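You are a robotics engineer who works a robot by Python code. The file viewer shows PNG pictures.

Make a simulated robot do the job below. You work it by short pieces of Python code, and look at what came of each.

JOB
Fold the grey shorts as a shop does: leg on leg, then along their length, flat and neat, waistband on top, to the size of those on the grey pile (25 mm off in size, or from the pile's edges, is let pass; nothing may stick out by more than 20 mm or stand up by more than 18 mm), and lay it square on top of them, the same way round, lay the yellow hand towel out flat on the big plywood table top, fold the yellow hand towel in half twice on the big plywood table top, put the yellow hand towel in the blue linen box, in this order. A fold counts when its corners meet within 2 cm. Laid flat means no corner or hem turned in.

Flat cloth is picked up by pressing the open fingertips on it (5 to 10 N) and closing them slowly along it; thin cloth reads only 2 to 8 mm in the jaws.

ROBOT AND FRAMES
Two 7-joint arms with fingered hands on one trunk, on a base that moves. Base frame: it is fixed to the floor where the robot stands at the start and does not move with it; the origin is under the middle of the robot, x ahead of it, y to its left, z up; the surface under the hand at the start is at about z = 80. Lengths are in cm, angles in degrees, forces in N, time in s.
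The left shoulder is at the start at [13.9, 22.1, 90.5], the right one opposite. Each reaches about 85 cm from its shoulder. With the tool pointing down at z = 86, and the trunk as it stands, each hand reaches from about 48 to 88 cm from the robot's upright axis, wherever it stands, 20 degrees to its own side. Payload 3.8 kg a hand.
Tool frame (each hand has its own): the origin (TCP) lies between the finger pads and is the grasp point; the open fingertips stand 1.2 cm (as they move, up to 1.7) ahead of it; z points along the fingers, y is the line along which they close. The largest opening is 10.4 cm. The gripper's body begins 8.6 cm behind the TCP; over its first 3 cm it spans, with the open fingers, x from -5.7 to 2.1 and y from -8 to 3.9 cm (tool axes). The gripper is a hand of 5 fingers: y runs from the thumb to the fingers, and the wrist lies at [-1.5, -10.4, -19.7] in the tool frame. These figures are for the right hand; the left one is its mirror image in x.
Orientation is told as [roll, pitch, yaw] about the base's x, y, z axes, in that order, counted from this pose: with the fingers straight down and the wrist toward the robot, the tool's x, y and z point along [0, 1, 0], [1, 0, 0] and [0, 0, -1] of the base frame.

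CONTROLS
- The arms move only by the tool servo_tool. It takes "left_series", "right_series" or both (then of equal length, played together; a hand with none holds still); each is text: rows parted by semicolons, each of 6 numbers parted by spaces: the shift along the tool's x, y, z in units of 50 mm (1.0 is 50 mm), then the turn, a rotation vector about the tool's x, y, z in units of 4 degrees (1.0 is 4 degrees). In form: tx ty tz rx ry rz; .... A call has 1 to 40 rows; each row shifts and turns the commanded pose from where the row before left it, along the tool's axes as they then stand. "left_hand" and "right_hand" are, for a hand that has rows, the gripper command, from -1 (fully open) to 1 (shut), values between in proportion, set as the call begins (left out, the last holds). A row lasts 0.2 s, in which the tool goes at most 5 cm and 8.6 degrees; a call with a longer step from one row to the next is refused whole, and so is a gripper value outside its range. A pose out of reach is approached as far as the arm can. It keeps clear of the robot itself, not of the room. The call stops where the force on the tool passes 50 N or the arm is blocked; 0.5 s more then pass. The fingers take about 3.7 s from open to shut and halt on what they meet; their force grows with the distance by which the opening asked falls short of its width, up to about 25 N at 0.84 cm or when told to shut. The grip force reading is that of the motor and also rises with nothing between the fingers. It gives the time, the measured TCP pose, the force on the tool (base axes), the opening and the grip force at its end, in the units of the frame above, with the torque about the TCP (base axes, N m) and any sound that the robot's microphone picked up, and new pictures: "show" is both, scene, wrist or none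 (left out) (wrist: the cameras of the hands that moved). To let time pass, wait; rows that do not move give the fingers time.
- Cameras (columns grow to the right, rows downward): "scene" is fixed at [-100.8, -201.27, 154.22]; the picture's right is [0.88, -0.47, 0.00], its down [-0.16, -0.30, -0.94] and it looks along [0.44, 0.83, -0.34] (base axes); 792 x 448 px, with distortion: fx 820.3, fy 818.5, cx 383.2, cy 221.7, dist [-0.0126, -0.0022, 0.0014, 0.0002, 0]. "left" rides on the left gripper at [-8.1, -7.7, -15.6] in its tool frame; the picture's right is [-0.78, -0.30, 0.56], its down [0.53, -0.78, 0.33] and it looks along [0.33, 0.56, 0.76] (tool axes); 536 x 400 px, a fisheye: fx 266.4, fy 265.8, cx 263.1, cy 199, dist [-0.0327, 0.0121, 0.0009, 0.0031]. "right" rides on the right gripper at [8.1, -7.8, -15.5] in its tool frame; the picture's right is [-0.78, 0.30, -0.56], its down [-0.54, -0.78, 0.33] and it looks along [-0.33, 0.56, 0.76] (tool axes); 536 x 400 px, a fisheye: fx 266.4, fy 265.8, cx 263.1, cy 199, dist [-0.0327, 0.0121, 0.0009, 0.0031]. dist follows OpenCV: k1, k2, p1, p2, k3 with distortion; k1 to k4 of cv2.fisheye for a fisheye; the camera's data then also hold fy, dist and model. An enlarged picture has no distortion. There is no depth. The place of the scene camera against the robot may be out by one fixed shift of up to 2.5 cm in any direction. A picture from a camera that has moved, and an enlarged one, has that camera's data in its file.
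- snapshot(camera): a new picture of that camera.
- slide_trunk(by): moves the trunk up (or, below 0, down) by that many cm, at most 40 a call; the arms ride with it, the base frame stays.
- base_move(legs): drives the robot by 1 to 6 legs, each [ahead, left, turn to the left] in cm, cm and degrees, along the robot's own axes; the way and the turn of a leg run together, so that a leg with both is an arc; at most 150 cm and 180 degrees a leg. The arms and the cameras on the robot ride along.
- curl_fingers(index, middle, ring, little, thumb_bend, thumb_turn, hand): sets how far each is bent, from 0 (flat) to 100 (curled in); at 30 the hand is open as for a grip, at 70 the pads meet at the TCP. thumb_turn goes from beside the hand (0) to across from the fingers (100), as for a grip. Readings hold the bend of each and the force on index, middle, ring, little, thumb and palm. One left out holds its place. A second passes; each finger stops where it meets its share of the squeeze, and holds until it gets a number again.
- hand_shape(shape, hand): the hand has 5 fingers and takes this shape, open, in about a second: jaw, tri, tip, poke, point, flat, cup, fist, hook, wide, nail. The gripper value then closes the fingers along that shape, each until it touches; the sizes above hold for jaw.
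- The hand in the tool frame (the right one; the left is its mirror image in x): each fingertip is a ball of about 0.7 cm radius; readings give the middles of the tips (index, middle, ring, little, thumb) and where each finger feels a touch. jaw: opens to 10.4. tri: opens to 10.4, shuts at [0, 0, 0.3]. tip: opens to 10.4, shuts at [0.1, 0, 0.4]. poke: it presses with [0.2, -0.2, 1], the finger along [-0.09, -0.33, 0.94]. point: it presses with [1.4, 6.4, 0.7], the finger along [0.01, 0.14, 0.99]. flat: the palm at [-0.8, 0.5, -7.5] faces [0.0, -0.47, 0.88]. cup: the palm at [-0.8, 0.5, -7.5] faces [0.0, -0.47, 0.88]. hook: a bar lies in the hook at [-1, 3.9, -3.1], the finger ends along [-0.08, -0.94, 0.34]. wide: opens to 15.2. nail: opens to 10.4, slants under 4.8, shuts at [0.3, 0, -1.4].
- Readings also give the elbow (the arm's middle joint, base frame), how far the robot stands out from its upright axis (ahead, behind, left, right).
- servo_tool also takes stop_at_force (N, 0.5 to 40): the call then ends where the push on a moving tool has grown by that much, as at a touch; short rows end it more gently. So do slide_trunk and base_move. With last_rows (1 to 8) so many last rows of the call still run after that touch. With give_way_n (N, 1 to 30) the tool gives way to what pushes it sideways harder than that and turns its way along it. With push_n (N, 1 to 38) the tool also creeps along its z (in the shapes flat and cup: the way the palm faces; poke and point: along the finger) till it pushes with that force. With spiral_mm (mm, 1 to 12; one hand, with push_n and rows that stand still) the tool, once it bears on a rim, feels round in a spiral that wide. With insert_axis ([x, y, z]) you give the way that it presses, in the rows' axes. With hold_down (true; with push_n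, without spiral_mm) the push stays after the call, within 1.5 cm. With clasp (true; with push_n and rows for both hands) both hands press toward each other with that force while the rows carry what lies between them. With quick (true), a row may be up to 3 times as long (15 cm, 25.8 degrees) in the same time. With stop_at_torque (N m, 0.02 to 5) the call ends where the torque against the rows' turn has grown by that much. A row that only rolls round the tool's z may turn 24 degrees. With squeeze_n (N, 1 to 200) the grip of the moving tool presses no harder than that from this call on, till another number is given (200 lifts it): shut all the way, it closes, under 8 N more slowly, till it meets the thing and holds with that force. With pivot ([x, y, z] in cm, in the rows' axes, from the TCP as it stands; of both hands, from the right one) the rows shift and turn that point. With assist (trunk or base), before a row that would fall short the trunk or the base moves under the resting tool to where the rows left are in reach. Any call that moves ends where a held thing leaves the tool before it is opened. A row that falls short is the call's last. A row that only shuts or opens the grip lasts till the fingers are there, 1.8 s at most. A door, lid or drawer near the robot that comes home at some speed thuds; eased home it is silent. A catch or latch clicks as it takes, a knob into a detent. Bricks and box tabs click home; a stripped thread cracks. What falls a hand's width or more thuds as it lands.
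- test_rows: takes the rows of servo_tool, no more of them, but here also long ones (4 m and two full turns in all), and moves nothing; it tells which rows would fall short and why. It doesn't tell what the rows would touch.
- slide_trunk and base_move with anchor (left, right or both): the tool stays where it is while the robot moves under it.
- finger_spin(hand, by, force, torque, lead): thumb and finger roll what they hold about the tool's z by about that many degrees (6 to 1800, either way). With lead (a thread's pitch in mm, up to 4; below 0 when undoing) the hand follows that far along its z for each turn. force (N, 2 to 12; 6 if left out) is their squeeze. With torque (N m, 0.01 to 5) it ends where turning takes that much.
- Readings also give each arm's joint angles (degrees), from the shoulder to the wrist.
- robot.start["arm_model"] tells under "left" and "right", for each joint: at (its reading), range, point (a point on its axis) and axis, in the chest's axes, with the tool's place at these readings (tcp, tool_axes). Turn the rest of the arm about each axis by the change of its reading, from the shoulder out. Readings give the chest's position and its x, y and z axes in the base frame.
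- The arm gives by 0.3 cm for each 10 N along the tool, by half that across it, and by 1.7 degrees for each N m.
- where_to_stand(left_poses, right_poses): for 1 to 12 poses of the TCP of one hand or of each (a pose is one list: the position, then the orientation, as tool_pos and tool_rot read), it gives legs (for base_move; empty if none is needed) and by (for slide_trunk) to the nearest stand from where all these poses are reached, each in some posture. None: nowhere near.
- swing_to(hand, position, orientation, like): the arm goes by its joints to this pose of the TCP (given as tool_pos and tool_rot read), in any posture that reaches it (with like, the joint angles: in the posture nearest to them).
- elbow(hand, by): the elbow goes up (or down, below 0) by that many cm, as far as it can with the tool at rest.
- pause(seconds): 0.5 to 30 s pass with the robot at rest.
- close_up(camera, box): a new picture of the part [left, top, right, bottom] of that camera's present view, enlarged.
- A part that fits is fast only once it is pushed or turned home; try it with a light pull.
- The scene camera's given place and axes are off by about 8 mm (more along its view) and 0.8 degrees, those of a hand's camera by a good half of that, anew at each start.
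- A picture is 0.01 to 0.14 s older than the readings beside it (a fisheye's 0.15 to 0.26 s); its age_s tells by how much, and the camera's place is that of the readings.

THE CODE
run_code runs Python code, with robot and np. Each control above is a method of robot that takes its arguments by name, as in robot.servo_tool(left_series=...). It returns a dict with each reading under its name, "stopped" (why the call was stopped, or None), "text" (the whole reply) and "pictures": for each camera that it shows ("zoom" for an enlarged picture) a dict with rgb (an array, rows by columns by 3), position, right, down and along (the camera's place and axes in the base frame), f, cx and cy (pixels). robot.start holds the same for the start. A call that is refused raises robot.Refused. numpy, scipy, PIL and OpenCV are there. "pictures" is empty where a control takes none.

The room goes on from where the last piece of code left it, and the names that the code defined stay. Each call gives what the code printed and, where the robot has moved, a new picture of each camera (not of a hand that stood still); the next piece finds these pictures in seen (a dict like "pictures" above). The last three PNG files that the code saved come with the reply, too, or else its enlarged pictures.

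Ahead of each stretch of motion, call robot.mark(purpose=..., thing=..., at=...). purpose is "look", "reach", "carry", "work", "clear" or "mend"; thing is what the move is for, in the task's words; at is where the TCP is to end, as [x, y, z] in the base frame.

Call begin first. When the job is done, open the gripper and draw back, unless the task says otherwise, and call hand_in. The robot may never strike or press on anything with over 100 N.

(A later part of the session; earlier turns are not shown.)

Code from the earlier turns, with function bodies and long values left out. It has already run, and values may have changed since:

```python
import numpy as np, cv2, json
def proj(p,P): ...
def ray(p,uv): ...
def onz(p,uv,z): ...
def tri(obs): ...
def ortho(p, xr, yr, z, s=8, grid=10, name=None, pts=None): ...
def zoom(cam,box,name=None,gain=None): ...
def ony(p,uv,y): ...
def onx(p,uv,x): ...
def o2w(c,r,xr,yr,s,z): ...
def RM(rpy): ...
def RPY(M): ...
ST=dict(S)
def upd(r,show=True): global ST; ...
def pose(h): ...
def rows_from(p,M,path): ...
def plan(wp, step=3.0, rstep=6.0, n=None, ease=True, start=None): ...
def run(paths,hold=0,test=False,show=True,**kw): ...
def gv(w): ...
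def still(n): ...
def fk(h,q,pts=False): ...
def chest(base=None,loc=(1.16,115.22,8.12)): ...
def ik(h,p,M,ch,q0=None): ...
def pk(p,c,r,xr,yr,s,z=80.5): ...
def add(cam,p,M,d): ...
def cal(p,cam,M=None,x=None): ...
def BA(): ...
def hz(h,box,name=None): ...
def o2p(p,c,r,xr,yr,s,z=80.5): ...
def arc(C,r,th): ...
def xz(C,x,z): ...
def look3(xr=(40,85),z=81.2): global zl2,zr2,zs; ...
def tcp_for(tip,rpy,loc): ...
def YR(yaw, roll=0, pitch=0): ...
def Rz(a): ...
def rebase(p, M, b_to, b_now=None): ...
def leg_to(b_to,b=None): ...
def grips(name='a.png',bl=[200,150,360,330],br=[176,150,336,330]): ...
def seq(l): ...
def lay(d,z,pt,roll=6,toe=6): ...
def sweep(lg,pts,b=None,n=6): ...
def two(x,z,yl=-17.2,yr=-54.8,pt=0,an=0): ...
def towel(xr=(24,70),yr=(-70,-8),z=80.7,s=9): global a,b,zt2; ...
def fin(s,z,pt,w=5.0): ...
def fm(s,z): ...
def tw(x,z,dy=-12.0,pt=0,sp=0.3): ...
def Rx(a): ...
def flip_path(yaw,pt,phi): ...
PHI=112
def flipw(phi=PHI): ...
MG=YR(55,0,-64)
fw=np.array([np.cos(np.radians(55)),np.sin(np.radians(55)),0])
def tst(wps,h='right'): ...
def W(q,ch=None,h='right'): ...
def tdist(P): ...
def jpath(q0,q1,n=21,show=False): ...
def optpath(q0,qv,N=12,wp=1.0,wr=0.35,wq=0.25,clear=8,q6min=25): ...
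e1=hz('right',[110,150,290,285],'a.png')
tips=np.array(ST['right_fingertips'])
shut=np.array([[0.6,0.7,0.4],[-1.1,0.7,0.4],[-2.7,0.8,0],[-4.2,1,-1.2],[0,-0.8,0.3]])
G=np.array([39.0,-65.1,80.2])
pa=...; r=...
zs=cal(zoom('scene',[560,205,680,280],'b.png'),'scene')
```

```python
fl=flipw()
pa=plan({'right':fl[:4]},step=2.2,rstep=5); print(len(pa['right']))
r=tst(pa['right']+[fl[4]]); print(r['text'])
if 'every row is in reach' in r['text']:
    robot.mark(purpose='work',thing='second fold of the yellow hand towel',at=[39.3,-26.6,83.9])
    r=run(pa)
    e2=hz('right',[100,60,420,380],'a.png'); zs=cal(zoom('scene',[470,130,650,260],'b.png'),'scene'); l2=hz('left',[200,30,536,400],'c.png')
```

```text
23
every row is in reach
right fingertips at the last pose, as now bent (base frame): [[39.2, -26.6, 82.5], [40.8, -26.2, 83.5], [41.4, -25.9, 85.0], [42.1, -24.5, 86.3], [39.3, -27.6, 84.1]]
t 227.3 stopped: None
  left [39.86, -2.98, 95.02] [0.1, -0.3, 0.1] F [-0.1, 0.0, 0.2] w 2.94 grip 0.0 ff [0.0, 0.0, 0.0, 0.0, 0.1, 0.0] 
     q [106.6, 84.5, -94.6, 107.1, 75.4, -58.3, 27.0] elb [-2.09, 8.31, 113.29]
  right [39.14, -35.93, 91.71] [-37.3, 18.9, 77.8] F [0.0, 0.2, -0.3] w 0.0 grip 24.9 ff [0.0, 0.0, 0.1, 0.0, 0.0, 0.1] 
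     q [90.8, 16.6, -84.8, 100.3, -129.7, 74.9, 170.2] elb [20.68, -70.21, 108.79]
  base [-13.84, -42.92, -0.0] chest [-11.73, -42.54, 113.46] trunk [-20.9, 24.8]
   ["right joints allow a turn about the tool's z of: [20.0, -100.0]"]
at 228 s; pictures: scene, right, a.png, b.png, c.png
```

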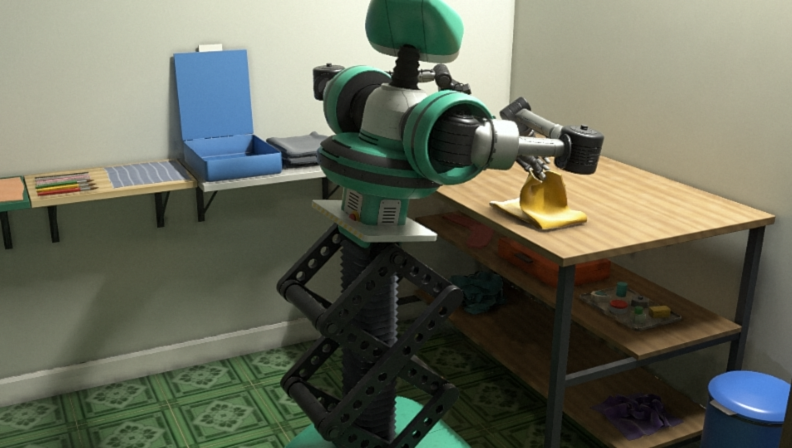

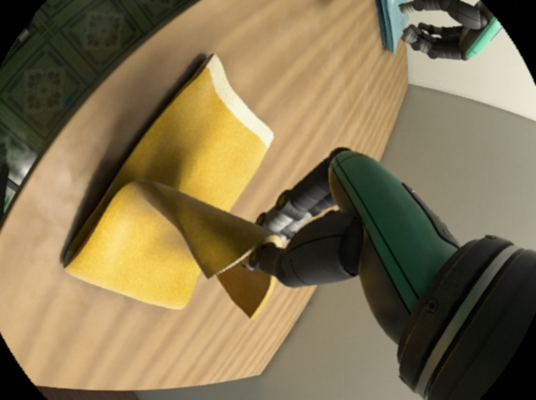

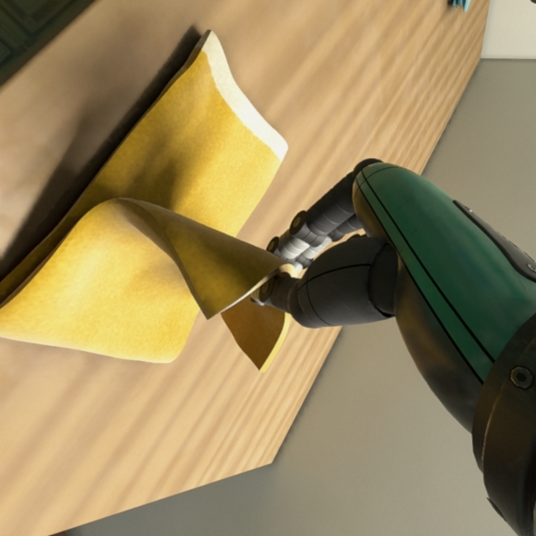

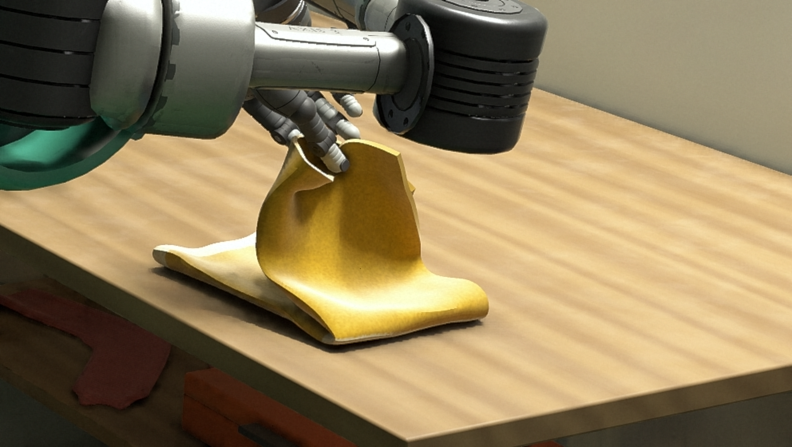

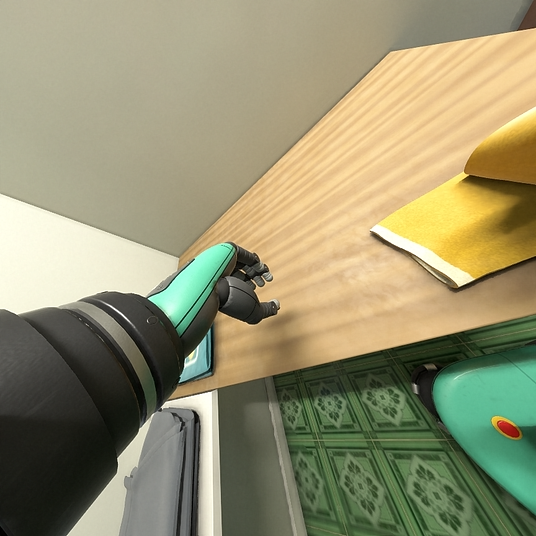

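```python
e3=hz('right',[40,30,320,330],'a.png')
l3=hz('left',[400,40,536,260],'b.png')
ortho(e3,(24,56),(-56,-16),81.0,16,name='c.png',grid=5)
for nm,u in (('fold near',(335,342)),('fold far',(488,310)),('left near',(153,252))): print(nm,np.round(onz(zs,u,81),1))
print(np.round(tri([(e2,(207,319)),(zs,(333,178))])[0],1),np.round(tri([(e2,(261,371)),(zs,(400,153))])[0],1))
print(np.round(tri([(e2,(209,31)),(zs,(155,248)),(l2,(457,288))])[0],1),np.round(tri([(e2,(287,148)),(l2,(371,229))])[0],1))
```

```text
fold near [ 32.8 -46.4  81. ]
fold far [ 48.3 -46.1  81. ]
left near [ 33.4 -22.   81. ]
[ 36.7 -40.   91.6] [ 42.  -41.5  93.4]
[ 32.  -23.9  82.1] [ 46.2 -22.8  81.9]
at 228 s; pictures: a.png, b.png, c.png
```

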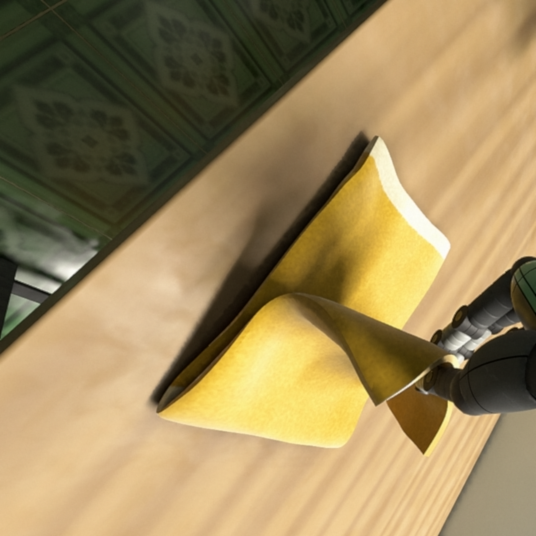

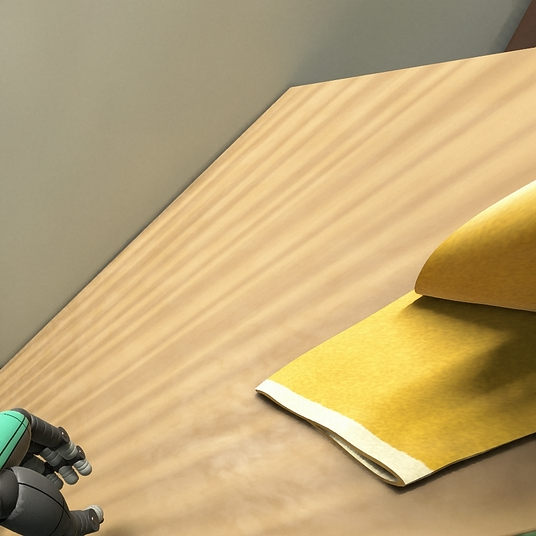

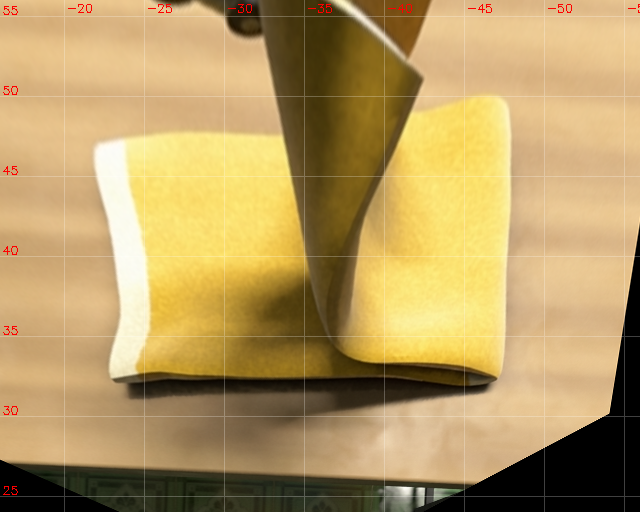

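```python
Mf=lambda f,rz: Rz(rz)@Rx(-PHI*f)@MG
pa=plan({'right':[((39.1,-35.3,96.3),Mf(0.74,3))]},step=1.3); print(len(pa['right']))
down=[((39.15,-32.5,91.7),Mf(0.82,3)),((39.2,-29,87),Mf(0.93,4)),((39.3,-26.6,83.9),Mf(1,4))]
r=tst(pa['right']+down); print(r['text'])
if 'every row is in reach' in r['text']:
    r=run(pa,hold=1)
    e3=hz('right',[40,30,320,330],'a.png'); zs=cal(zoom('scene',[480,150,610,240],'b.png'),'scene')
    ortho(e3,(24,56),(-56,-16),81.0,16,name='c.png',grid=5)
```

```text
6
every row is in reach
right fingertips at the last pose, as now bent (base frame): [[39.2, -26.7, 83.0], [40.4, -26.3, 83.8], [41.5, -25.9, 85.3], [42.1, -24.5, 86.7], [39.2, -27.9, 84.3]]
t 229.1 stopped: None
  left [39.85, -2.98, 95.02] [0.1, -0.3, 0.1] F [-0.1, 0.0, 0.2] w 2.94 grip 0.1 ff [0.0, 0.0, 0.1, 0.1, 0.0, 0.1] 
     q [106.6, 84.5, -94.6, 107.1, 75.4, -58.3, 27.0] elb [-2.09, 8.31, 113.29]
  right [39.22, -35.31, 96.29] [-36.0, 14.5, 77.8] F [0.1, 0.0, -0.3] w 0.0 grip 25.4 ff [0.0, 0.0, 0.0, 0.1, 0.1, 0.0] 
     q [92.6, 17.5, -79.5, 101.3, -126.0, 75.8, 169.9] elb [20.8, -70.69, 110.01]
  base [-13.84, -42.92, -0.0] chest [-11.74, -42.54, 113.46] trunk [-20.9, 24.8]
   ["right joints allow a turn about the tool's z of: [20.0, -110.0]"]
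at 229 s; pictures: scene, right, a.png, b.png, c.png
```

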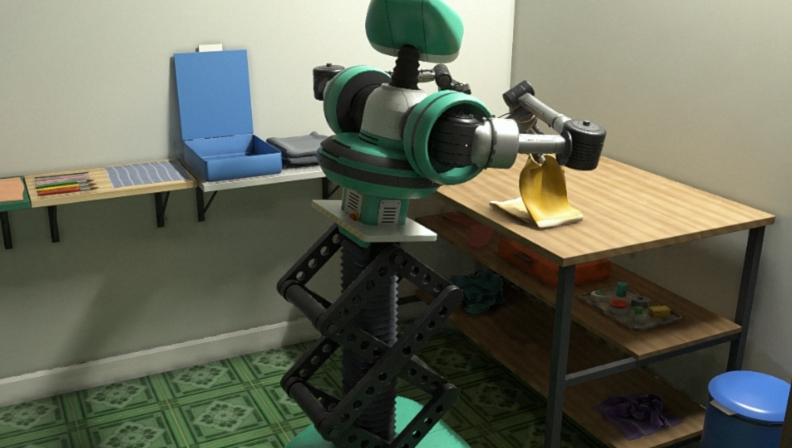

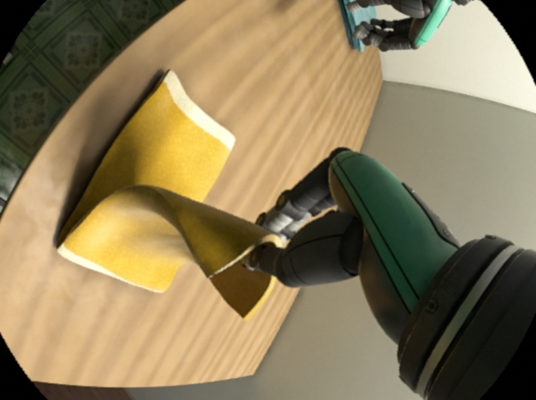

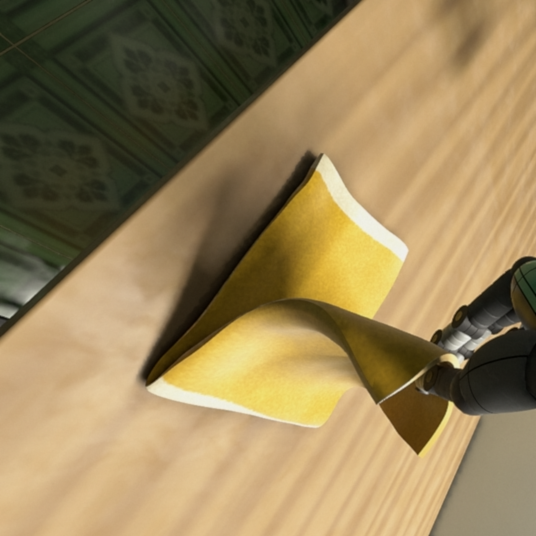

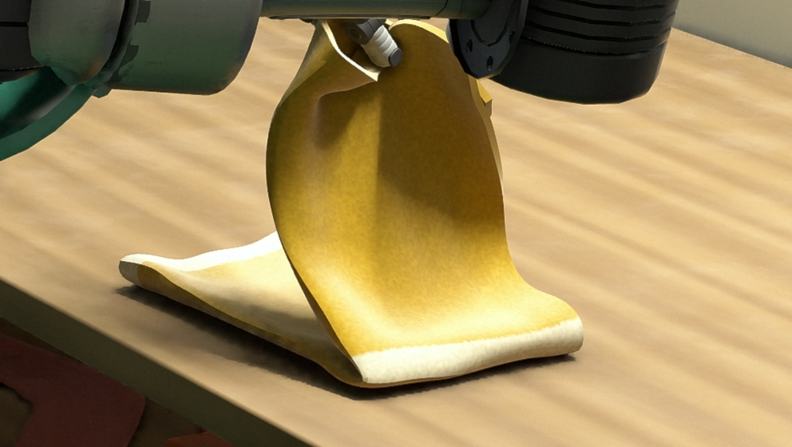

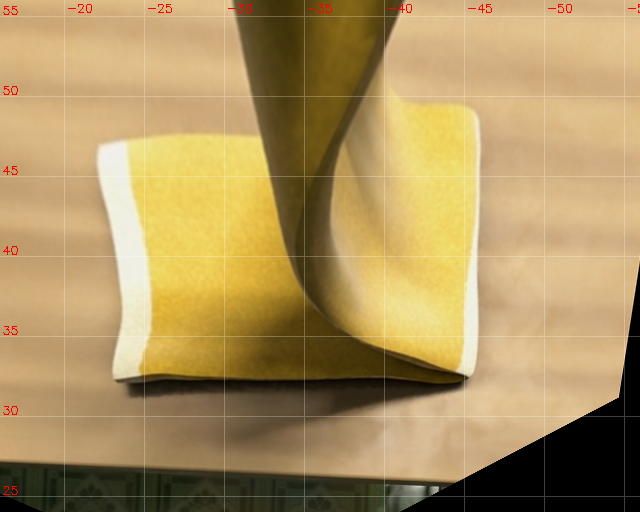

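```python
down=[((39.15,-32.4,91.7),Mf(0.82,3)),((39.2,-29.2,87),Mf(0.93,4)),((39.2,-27.0,84.2),Mf(1,4))]
pa=plan({'right':down},step=1.6,rstep=4); print(len(pa['right']))
r=run(pa,test=True)
if 'every row is in reach' in r['text']:
    r=run(pa,hold=1)
    e3=hz('right',[40,30,340,330],'a.png'); zs=cal(zoom('scene',[470,160,600,240],'b.png'),'scene'); l3=hz('left',[400,40,536,260],'c.png')
```

```text
12
every row is in reach
right fingertips at the last pose, as now bent (base frame): [[39.0, -27.1, 83.3], [40.2, -26.7, 84.1], [41.3, -26.2, 85.7], [41.9, -24.9, 87.0], [39.0, -28.2, 84.7]]
t 232.4 stopped: None
  left [39.87, -2.96, 95.0] [0.1, -0.3, 0.1] F [-0.1, 0.3, 0.1] w 2.94 grip 0.1 ff [0.1, 0.0, 0.0, 0.0, 0.1, 0.0] 
     q [106.6, 84.5, -94.7, 107.1, 75.4, -58.3, 27.0] elb [-2.09, 8.31, 113.29]
  right [39.11, -26.84, 84.24] [-45.5, 41.6, 74.6] F [0.1, 0.2, 0.0] w 0.0 grip 24.7 ff [0.0, 0.0, 0.1, 0.0, 0.1, 0.0] 
     q [84.8, -17.9, -92.7, 60.4, -138.2, 84.0, 158.5] elb [18.21, -52.89, 106.0]
  base [-13.84, -42.92, -0.0] chest [-11.73, -42.51, 113.47] trunk [-20.9, 24.8]
   ["right joints allow a turn about the tool's z of: [20.0, -10.0]"]
at 233 s; pictures: scene, right, a.png, b.png, c.png
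```

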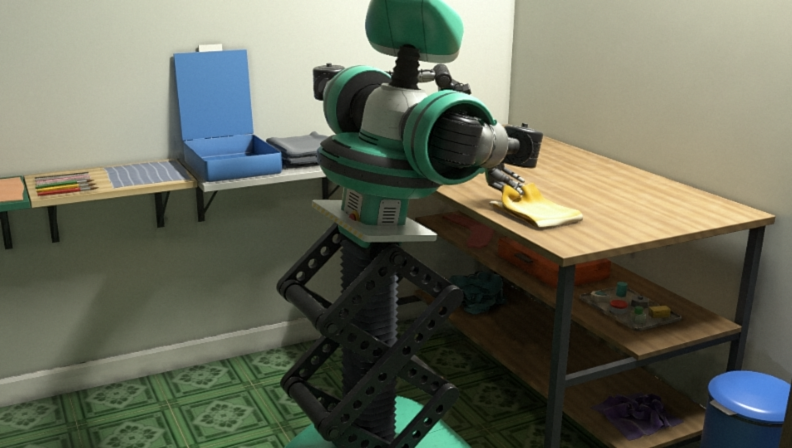

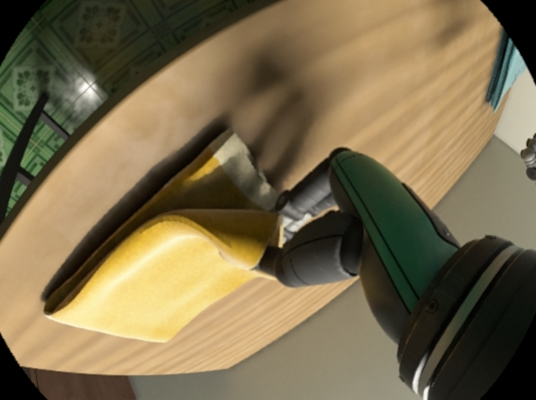

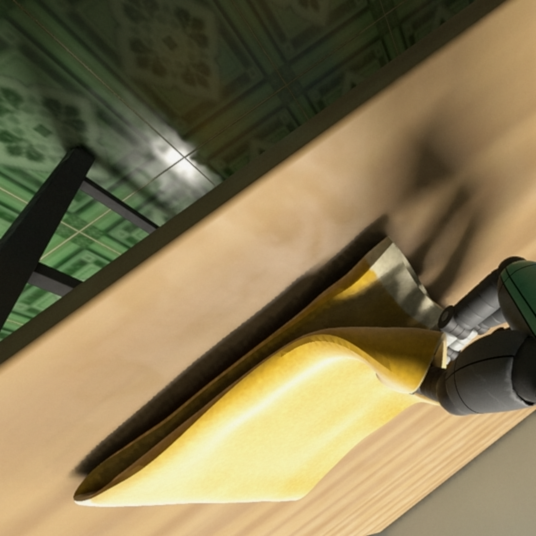

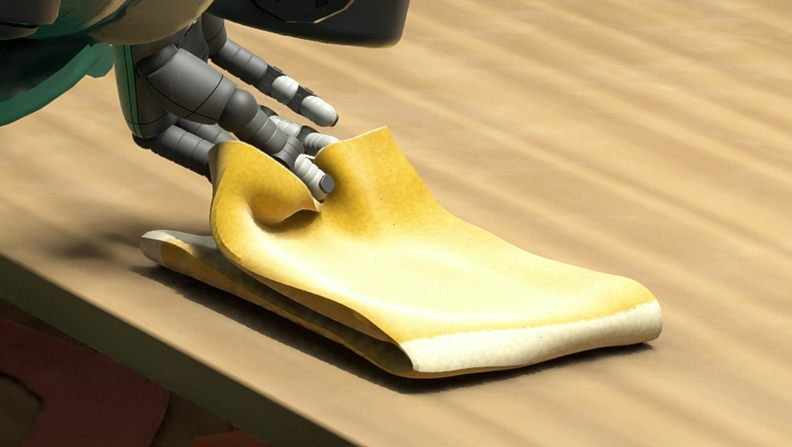

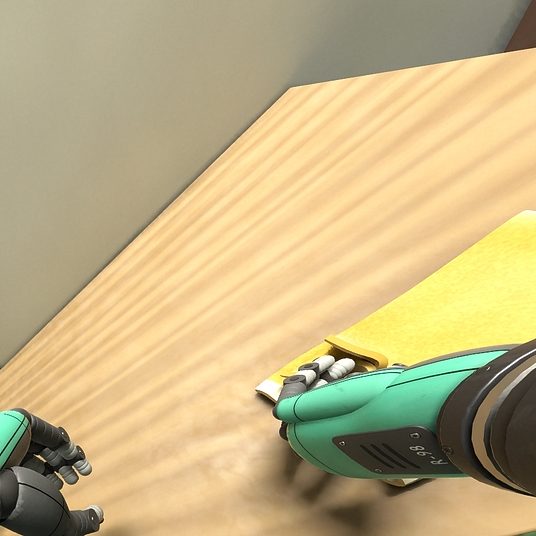

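```python
e4=hz('right',[170,170,320,300],'a.png'); z4=cal(zoom('scene',[488,172,552,216],'b.png'),'scene')
X,e=tri([(e3,(413,393)),(zs,(318,207))]); print('corner',np.round(X,1),e)
X,e=tri([(l3,(326,338)),(zs,(388,127))]); print('far corner',np.round(X,1),e)
p,M=pose('right'); print(np.round(M,2)); print(np.round(p+np.array(ST['right_fingertips'])@M.T,1)); print(ST['right_bend'])
```

```text
corner [ 39.8 -28.6  84.6] [0.84, 0.84]
far corner [ 44.6 -27.2  86.9] [0.1, 0.1]
[[-0.8   0.2   0.56]
 [-0.27  0.72 -0.64]
 [-0.53 -0.66 -0.52]]
[[ 39.1 -27.   83.3]
 [ 40.2 -26.6  84.2]
 [ 41.3 -26.1  85.7]
 [ 41.9 -24.6  87. ]
 [ 39.  -28.1  84.6]]
[68.0, 70.0, 72.0, 72.0, 70.0, 100.0]
at 233 s; pictures: a.png, b.png
```

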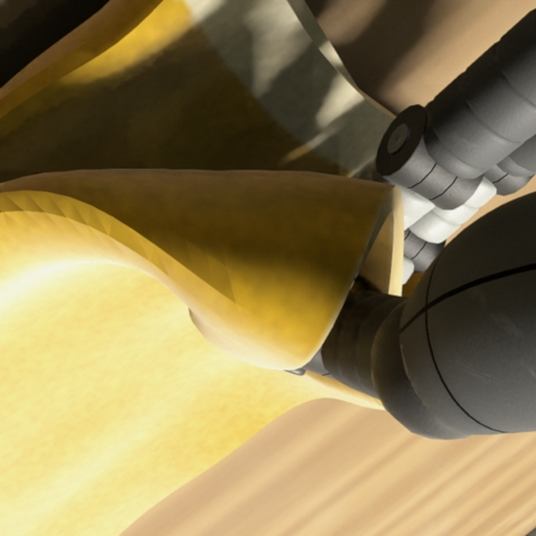

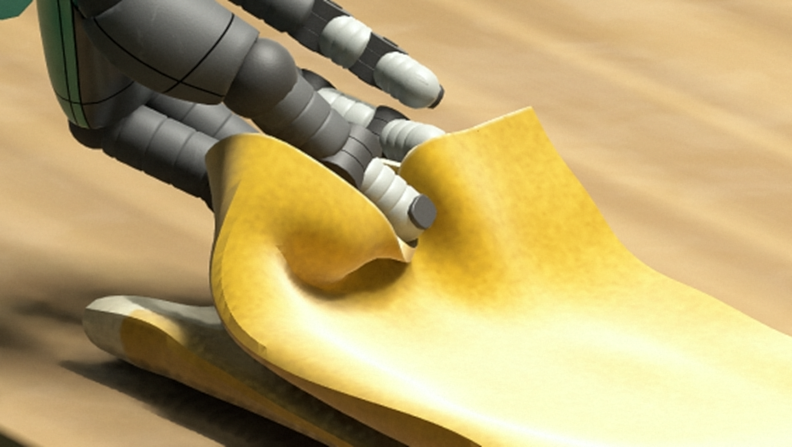

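```python
p,M=pose('right')
pa=plan({'right':[(p-0.3*M[:,1],M)]},n=4,ease=False)
robot.mark(purpose='clear',thing='yellow hand towel after the second fold',at=[33.0,-21.0,87.0])
r=run(pa,hold=3,right_hand=gv(2.6))
e4=hz('right',[170,150,320,300],'a.png'); z4=cal(zoom('scene',[488,172,552,216],'b.png'),'scene'); l3=hz('left',[440,130,536,230],'c.png')
p,M=pose('right'); print(np.round(p+np.array(ST['right_fingertips'])@M.T,1))
```

```text
t 234.9 stopped: None
  left [39.86, -2.97, 95.01] [0.1, -0.3, 0.1] F [-0.1, 0.2, 0.2] w 2.94 grip 0.2 ff [0.0, 0.0, 0.1, 0.0, 0.0, 0.1] 
     q [106.6, 84.5, -94.7, 107.1, 75.4, -58.2, 27.0] elb [-2.1, 8.28, 113.38]
  right [39.06, -27.13, 84.45] [-45.5, 41.6, 74.5] F [0.0, 0.5, 0.0] w 2.67 grip 0.0 ff [0.0, 0.0, 0.1, 0.0, 0.0, 0.1] 
     q [85.0, -17.2, -92.6, 61.6, -138.1, 84.3, 158.7] elb [18.3, -53.2, 106.0]
  base [-13.84, -42.91, -0.0] chest [-11.74, -42.52, 113.48] trunk [-20.9, 24.8]
   ["right joints allow a turn about the tool's z of: [20.0, -10.0]"]
[[ 39.2 -26.1  82.6]
 [ 40.6 -25.7  83.5]
 [ 41.6 -24.9  84.6]
 [ 42.2 -23.6  85.8]
 [ 38.8 -28.9  85.7]]
at 235 s; pictures: scene, right, a.png, b.png, c.png
```

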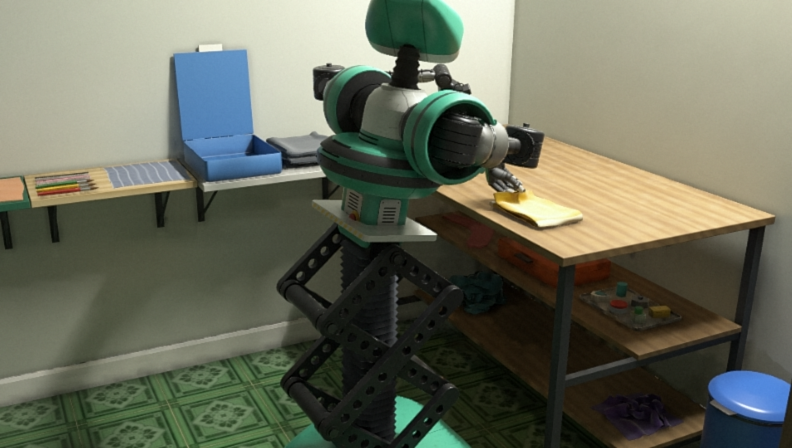

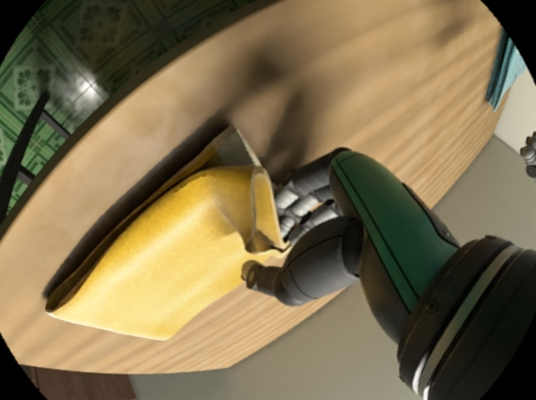

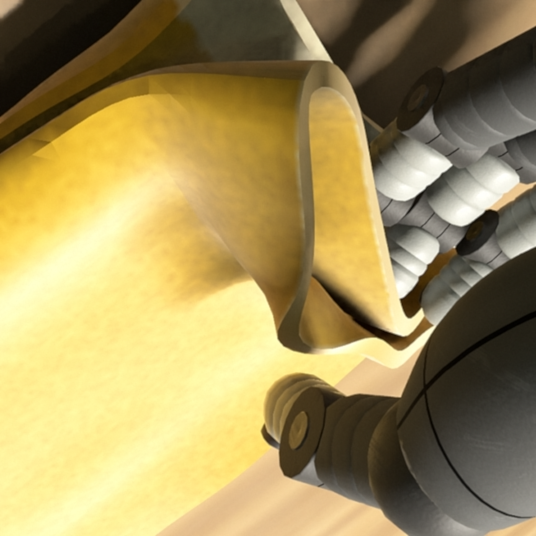

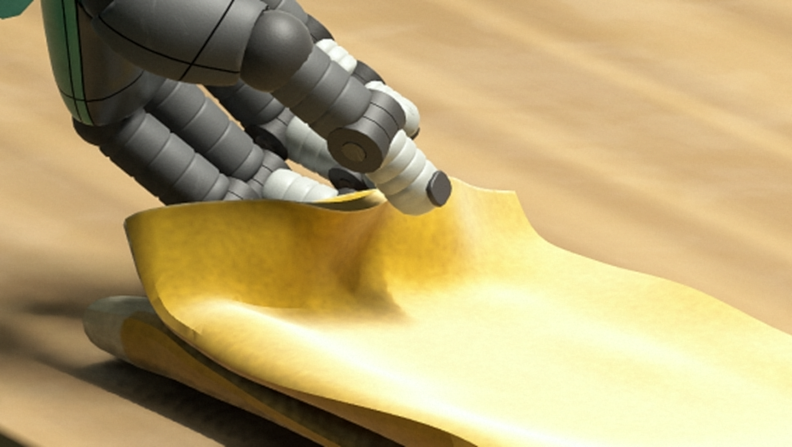

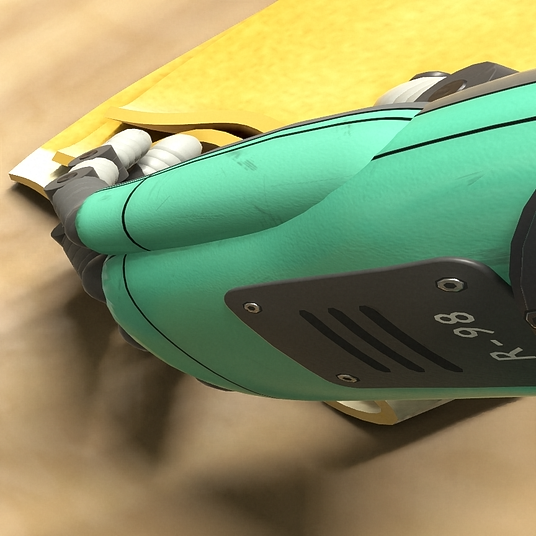

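```python
p,M=pose('right')
out1=[((38.3,-25.0,84.6),M),((37.2,-22.6,85.0),M)]
out2=[((36.3,-21.8,88.5),Rx(10)@M),((37,-29,97),Rx(35)@M),((38,-45,101),YR(45,-10,-10)),((38,-64,100),YR(10,0,0))]
pa1=plan({'right':out1},step=1.0); print(len(pa1['right']))
pa2=plan({'right':out2},step=4,rstep=7,start={'right':(np.array(out1[-1][0]),M)}); print(len(pa2['right']))
r=tst(pa1['right']+pa2['right']); print(r['text'])
CH=(np.array(ST['chest position']),np.array(ST['chest axes']).T)
q=np.array(ST['right_joint angles'])
for pp,MM in out1+out2:
    q,e,el,wr=ik('right',pp,MM,CH,q); print(np.round(pp,1),np.round(RPY(MM)),q,e,np.round(el),np.round(wr))
```

```text
7
21
right hand would fall short: row 5, 6, 26, 27 (row 5: joint 2 at its end (1 is at the shoulder); short by 1.0 cm and 0.0 degrees; another posture of the arm reaches the last pose; with assist the robot looks for a place from which the rows are in reach)
right fingertips at the last pose, as now bent (base frame): [[39.8, -63.1, 99.7], [40.0, -64.8, 99.7], [40.3, -66.3, 100.1], [40.9, -67.8, 101.3], [35.8, -64.4, 99.8]]
[ 38.3 -25.   84.6] [-45.  42.  74.] [  87.  -22.  -95.   56. -135.   83.  160.] 0.0 [ 17. -51. 107.] [ 26. -20. 103.]
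[ 37.2 -22.6  85. ] [-45.  42.  74.] [  83.  -23.  -90.   58. -141.   86.  158.] 1.27 [ 17. -50. 106.] [ 25. -19. 103.]
[ 36.3 -21.8  88.5] [-42.  32.  76.] [  89.  -20.  -90.   64. -135.   82.  166.] 0.0 [ 18. -52. 108.] [ 24. -20. 107.]
[ 37 -29  97] [-37.   8.  78.] [  80.    7.  -69.  100. -140.   81.  170.] 0.0 [ 20. -66. 104.] [ 25. -35. 115.]
[ 38 -45 101] [-10. -10.  45.] [  47.    4.  -22.  118. -155.  102.  172.] 0.0 [ 12. -65.  92.] [ 27. -53. 119.]
[ 38 -64 100] [ 0.  0. 10.] [  43.    6.    5.  119. -164.  115.  172.] 2.51 [ 11. -68.  90.] [ 28. -69. 118.]
at 235 s; pictures: scene
```

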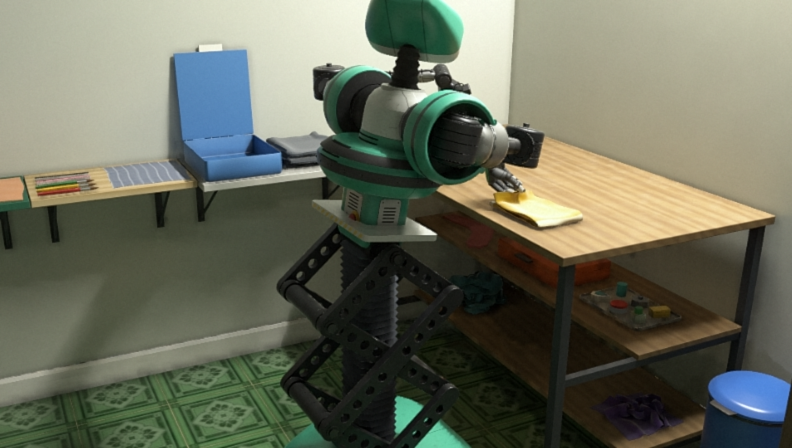

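```python
p,M=pose('right')
out1=[((38.4,-25.0,84.65),Rx(5)@M),((37.6,-22.4,85.1),Rx(12)@M)]
for out2 in ([((37.2,-21.8,88.5),Rx(17)@M),((38,-30,97),Mf(0.72,3)),((38,-48,101),Mf(0.45,0)),((37,-66,100),YR(45,0,-30))],
             [((37.2,-21.8,88.5),Rx(17)@M),((38,-30,97),Mf(0.72,3)),((38,-48,101),Mf(0.45,0)),((37,-66,100),YR(30,10,-30))]):
    pa1=plan({'right':out1},step=1.0)
    pa2=plan({'right':out2},step=4,rstep=7,start={'right':(np.array(out1[-1][0]),out1[-1][1])}); print(len(pa1['right']),len(pa2['right']))
    r=tst(pa1['right']+pa2['right']); print(r['text'])
    q=np.array(ST['right_joint angles'])
    for pp,MM in out1+out2:
        q,e,el,wr=ik('right',pp,MM,CH,q); print(np.round(pp,1),np.round(RPY(MM)),q,e,np.round(el),np.round(wr))
tips=np.array(ST['right_fingertips'])
for pp,MM in out1: print(np.round(np.array(pp)+tips@MM.T,1).tolist())
```

```text
7 17
every row is in reach
right fingertips at the last pose, as now bent (base frame): [[37.8, -64.2, 100.8], [39.0, -65.4, 100.8], [40.0, -66.7, 101.1], [40.8, -68.0, 102.3], [35.7, -67.2, 98.8]]
[ 38.4 -25.   84.6] [-44.  37.  76.] [  86.  -18.  -93.   62. -136.   81.  162.] 0.0 [ 18. -53. 107.] [ 26. -21. 103.]
[ 37.6 -22.4  85.1] [-42.  30.  77.] [  85.  -18.  -91.   64. -137.   77.  166.] 0.0 [ 18. -53. 106.] [ 26. -21. 104.]
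[ 37.2 -21.8  88.5] [-41.  25.  77.] [  88.  -15.  -88.   70. -137.   78.  169.] 0.0 [ 19. -54. 107.] [ 25. -22. 107.]
[ 38 -30  97] [-35.  12.  78.] [  85.    7.  -72.   96. -134.   81.  169.] 0.0 [ 21. -66. 107.] [ 27. -34. 116.]
[ 38 -48 101] [-28. -17.  75.] [  49.   38.  -29.  124. -120.   68.  155.] 0.0 [  9. -81.  96.] [ 26. -61. 115.]
[ 37 -66 100] [ -0. -30.  45.] [ 19.  41.  13. 120. -98.  69. 155.] 0.0 [ -1. -84.  92.] [ 25. -80. 112.]
7 19
every row is in reach
right fingertips at the last pose, as now bent (base frame): [[38.2, -64.5, 100.9], [39.1, -65.9, 100.6], [39.9, -67.3, 100.7], [40.6, -68.9, 101.7], [35.4, -66.8, 98.8]]
[ 38.4 -25.   84.6] [-44.  37.  76.] [  86.  -18.  -93.   62. -136.   81.  162.] 0.0 [ 18. -53. 107.] [ 26. -21. 103.]
[ 37.6 -22.4  85.1] [-42.  30.  77.] [  85.  -18.  -91.   64. -137.   77.  166.] 0.0 [ 18. -53. 106.] [ 26. -21. 104.]
[ 37.2 -21.8  88.5] [-41.  25.  77.] [  88.  -15.  -88.   70. -137.   78.  169.] 0.0 [ 19. -54. 107.] [ 25. -22. 107.]
[ 38 -30  97] [-35.  12.  78.] [  85.    7.  -72.   96. -134.   81.  169.] 0.0 [ 21. -66. 107.] [ 27. -34. 116.]
[ 38 -48 101] [-28. -17.  75.] [  49.   38.  -29.  124. -120.   68.  155.] 0.0 [  9. -81.  96.] [ 26. -61. 115.]
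[ 37 -66 100] [ 10. -30.  30.] [  19.   30.   17.  124. -110.   76.  167.] 0.0 [ -1. -80.  89.] [ 23. -80. 111.]
[[38.5, -23.8, 82.9], [39.9, -23.5, 83.8], [40.9, -22.8, 85.0], [41.5, -21.6, 86.3], [38.2, -26.8, 85.7]]
[[37.7, -21.0, 83.5], [39.1, -20.8, 84.5], [40.1, -20.2, 85.7], [40.7, -19.2, 87.1], [37.4, -24.3, 85.9]]
at 235 s; pictures: scene
```

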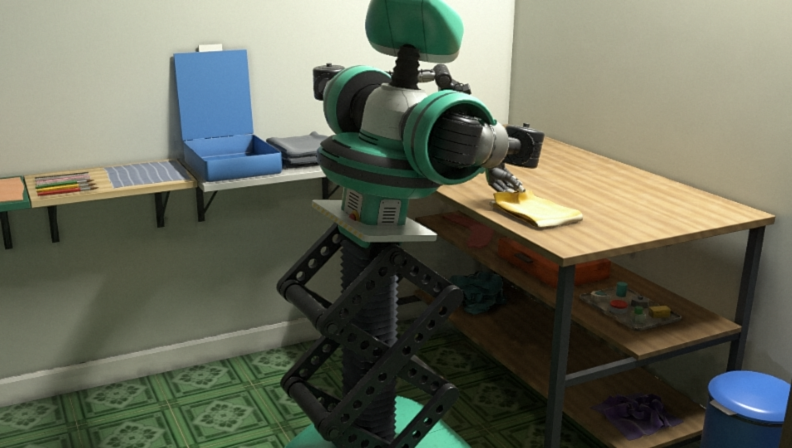

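```python
pa1=plan({'right':out1},step=1.0)
r=run(pa1,hold=1)
e4=hz('right',[120,100,320,320],'a.png'); z4=cal(zoom('scene',[480,170,600,236],'b.png'),'scene'); l3=hz('left',[440,110,536,230],'c.png')
```

```text
t 236.9 stopped: None
  left [39.86, -2.97, 95.01] [0.1, -0.3, 0.1] F [-0.1, 0.2, 0.2] w 2.94 grip 0.1 ff [0.0, 0.1, 0.0, 0.0, 0.0, 0.1] 
     q [106.6, 84.5, -94.7, 107.1, 75.4, -58.2, 27.0] elb [-2.1, 8.28, 113.38]
  right [37.62, -22.41, 85.04] [-41.9, 30.0, 76.5] F [-0.1, 0.2, -0.1] w 2.67 grip 0.1 ff [0.0, 0.0, 0.0, 0.1, 0.0, 0.0] 
     q [83.6, -18.1, -89.3, 63.4, -140.1, 78.6, 165.3] elb [18.0, -52.8, 105.6]
  base [-13.84, -42.91, -0.0] chest [-11.74, -42.53, 113.48] trunk [-20.9, 24.8]
   ["right joints allow a turn about the tool's z of: [10.0, -10.0]"]
at 237 s; pictures: scene, right, a.png, b.png, c.png
```

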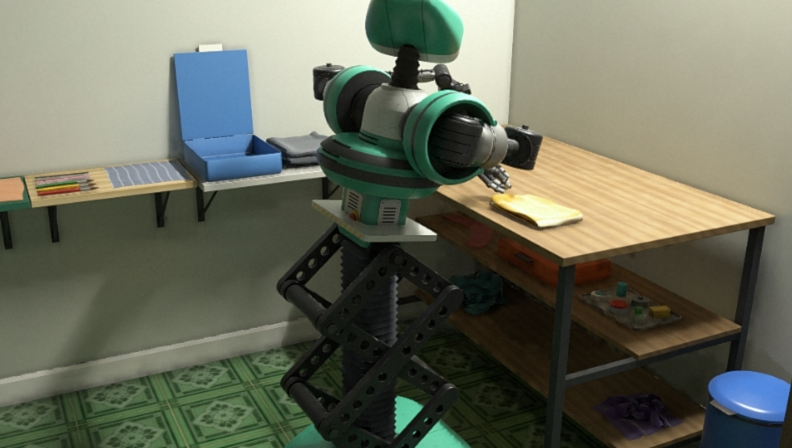

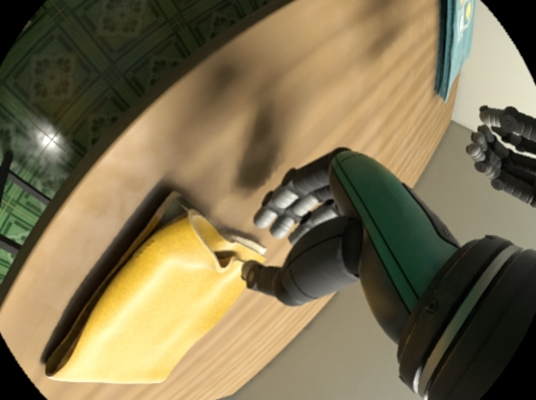

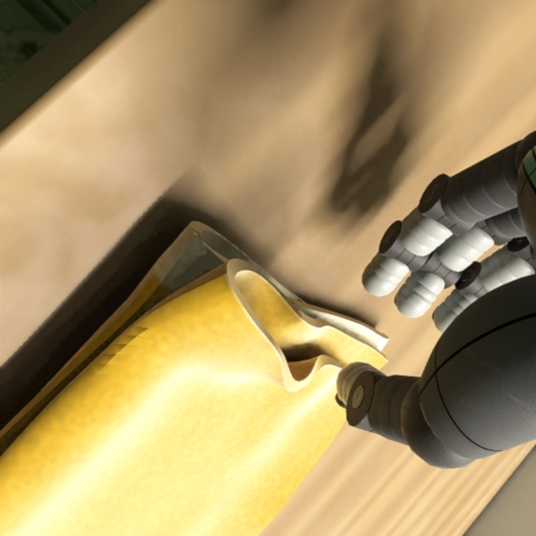

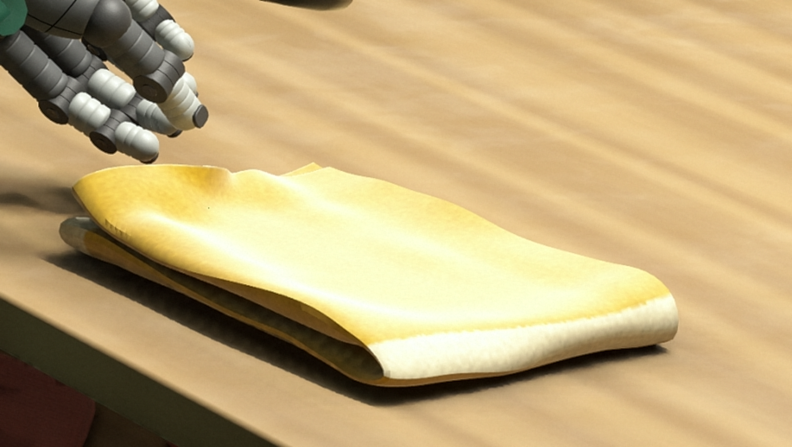

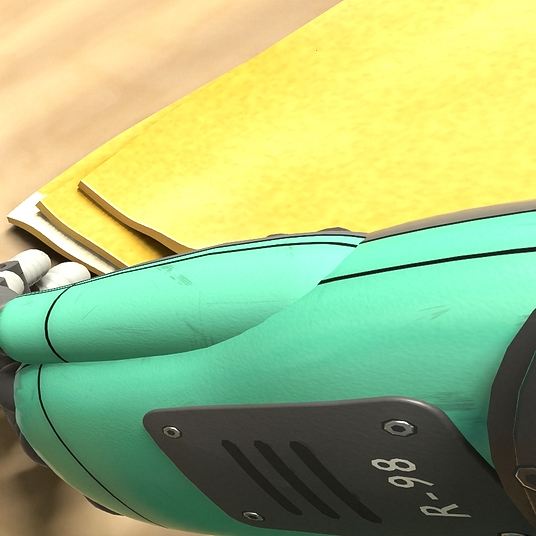

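```python
def T(nm,*obs):
    X,e=tri(list(obs)); print(nm,np.round(X,1),e); return X
c2=T('L2 far',(l3,(7,219)),(e4,(389,338)))
c3=T('L3 far',(l3,(37,205)),(e4,(387,361)),(z4,(314,163)))
c4=T('L4 far',(l3,(79,184)),(z4,(326,167)))
n4=T('top near',(e4,(232,262)),(z4,(72,188)))
n1=T('low near',(e4,(193,222)),(z4,(60,226)))
k=T('kink',(e4,(290,387)),(z4,(232,173)))
T('fold near',(cal(seen['right'],'right') if False else hz('right',[20,300,200,400],'a.png'),(82,225)),(z4,(385,377)))
l4=hz('left',[450,150,510,210],'b.png'); e5=hz('right',[160,180,280,290],'c.png')
```

```text
L2 far [ 46.3 -22.5  81.7] [0.07, 0.07]
L3 far [ 45.8 -23.5  82.5] [0.1, 0.14, 0.1]
L4 far [ 45.4 -25.   82.8] [0.04, 0.04]
top near [ 32.5 -23.7  83.2] [0.14, 0.14]
low near [ 31.9 -23.7  81.5] [0.23, 0.23]
kink [ 39.  -26.3  83.6] [0.15, 0.15]
fold near [ 29.8 -45.9  80.6] [2.26, 2.26]
at 237 s; pictures: a.png, b.png, c.png
```

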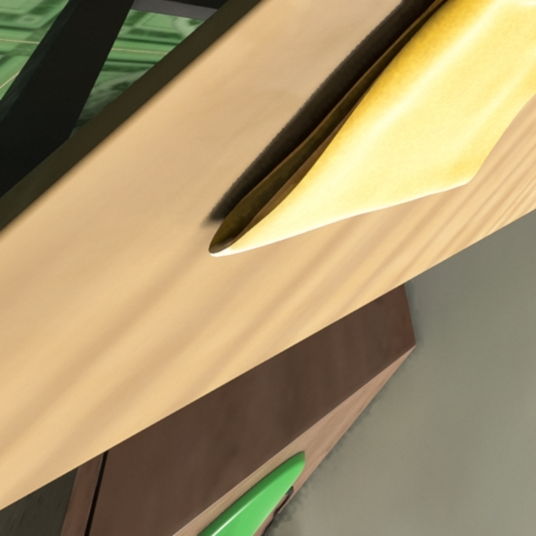

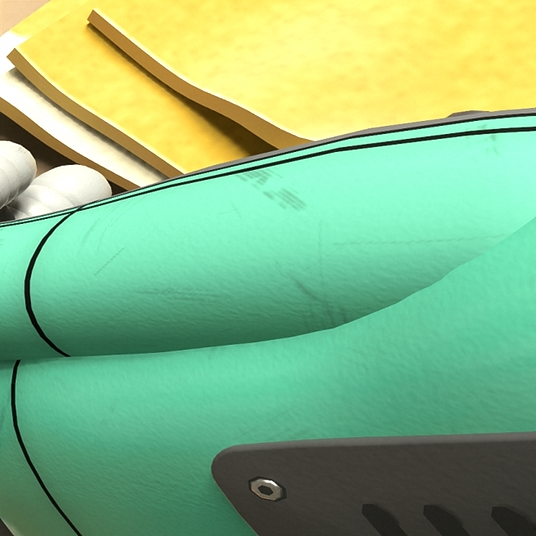

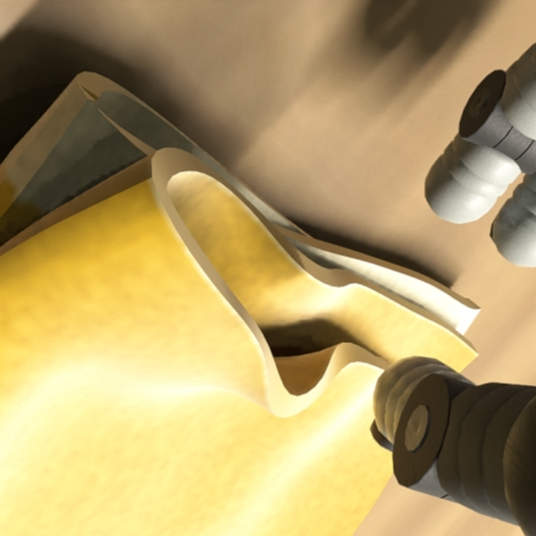

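```python
p,M=pose('right')
MR=YR(80,0,-5)
wps=[((37.4,-22.0,88.5),Rx(5)@M),((39,-32,92.5),Mf(0.68,2)),((41.5,-45.5,88.0),MR)]
pa=plan({'right':wps},step=3.5,rstep=6.5); print(len(pa['right']))
r=tst(pa['right']+[((41.5,-45.5,83.3),MR),((41.5,-43,83.3),MR)]); print(r['text'])
q=np.array(ST['right_joint angles'])
for pp,MM in wps:
    q,e,el,wr=ik('right',pp,MM,CH,q); print(np.round(pp,1),np.round(RPY(MM)),q,e,np.round(el),np.round(wr))
if 'every row is in reach' in r['text']:
    robot.mark(purpose='mend',thing='second fold of the yellow hand towel (top half a little short)',at=[41.5,-43.5,83.5])
    r=run(pa,hold=1)
    e4=hz('right',[100,60,400,360],'a.png'); z4=cal(zoom('scene',[480,170,600,236],'b.png'),'scene'); l3=hz('left',[440,90,536,250],'c.png')
```

```text
13
every row is in reach
right fingertips at the last pose, as now bent (base frame): [[41.2, -40.9, 83.2], [42.9, -41.2, 83.2], [44.5, -41.5, 83.5], [46.0, -41.6, 84.8], [41.1, -45.1, 82.9]]
[ 37.4 -22.   88.5] [-41.  25.  77.] [  87.  -15.  -87.   70. -137.   78.  168.] 0.0 [ 19. -54. 107.] [ 25. -22. 107.]
[ 39.  -32.   92.5] [-34.   8.  77.] [  74.   12.  -68.  100. -141.   77.  167.] 0.0 [ 19. -68. 101.] [ 28. -38. 111.]
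[ 41.5 -45.5  88. ] [ 0. -5. 80.] [ 65.  30. -52.  86. -96.  72. 141.] 0.0 [ 15. -77. 100.] [ 41. -58. 107.]
t 240.0 stopped: None
  left [39.86, -2.99, 95.03] [0.1, -0.3, 0.1] F [-0.1, 0.0, 0.2] w 2.94 grip 0.0 ff [0.0, 0.0, 0.0, 0.0, 0.1, 0.0] 
     q [105.4, 84.0, -95.5, 106.5, 74.8, -56.9, 27.3] elb [-2.12, 8.3, 114.21]
  right [41.44, -45.5, 88.04] [0.1, -4.9, 79.9] F [-0.1, 0.1, -0.1] w 2.67 grip 0.2 ff [0.0, 0.0, 0.0, 0.0, 0.0, 0.1] 
     q [68.3, 31.7, -57.9, 84.7, -91.6, 67.6, 140.4] elb [15.31, -77.89, 101.8]
  base [-13.84, -42.92, -0.0] chest [-12.04, -42.53, 114.31] trunk [-21.6, 24.0]
   ["right joints allow a turn about the tool's z of: [20.0, -80.0]"]
at 240 s; pictures: scene, right, a.png, b.png, c.png
```

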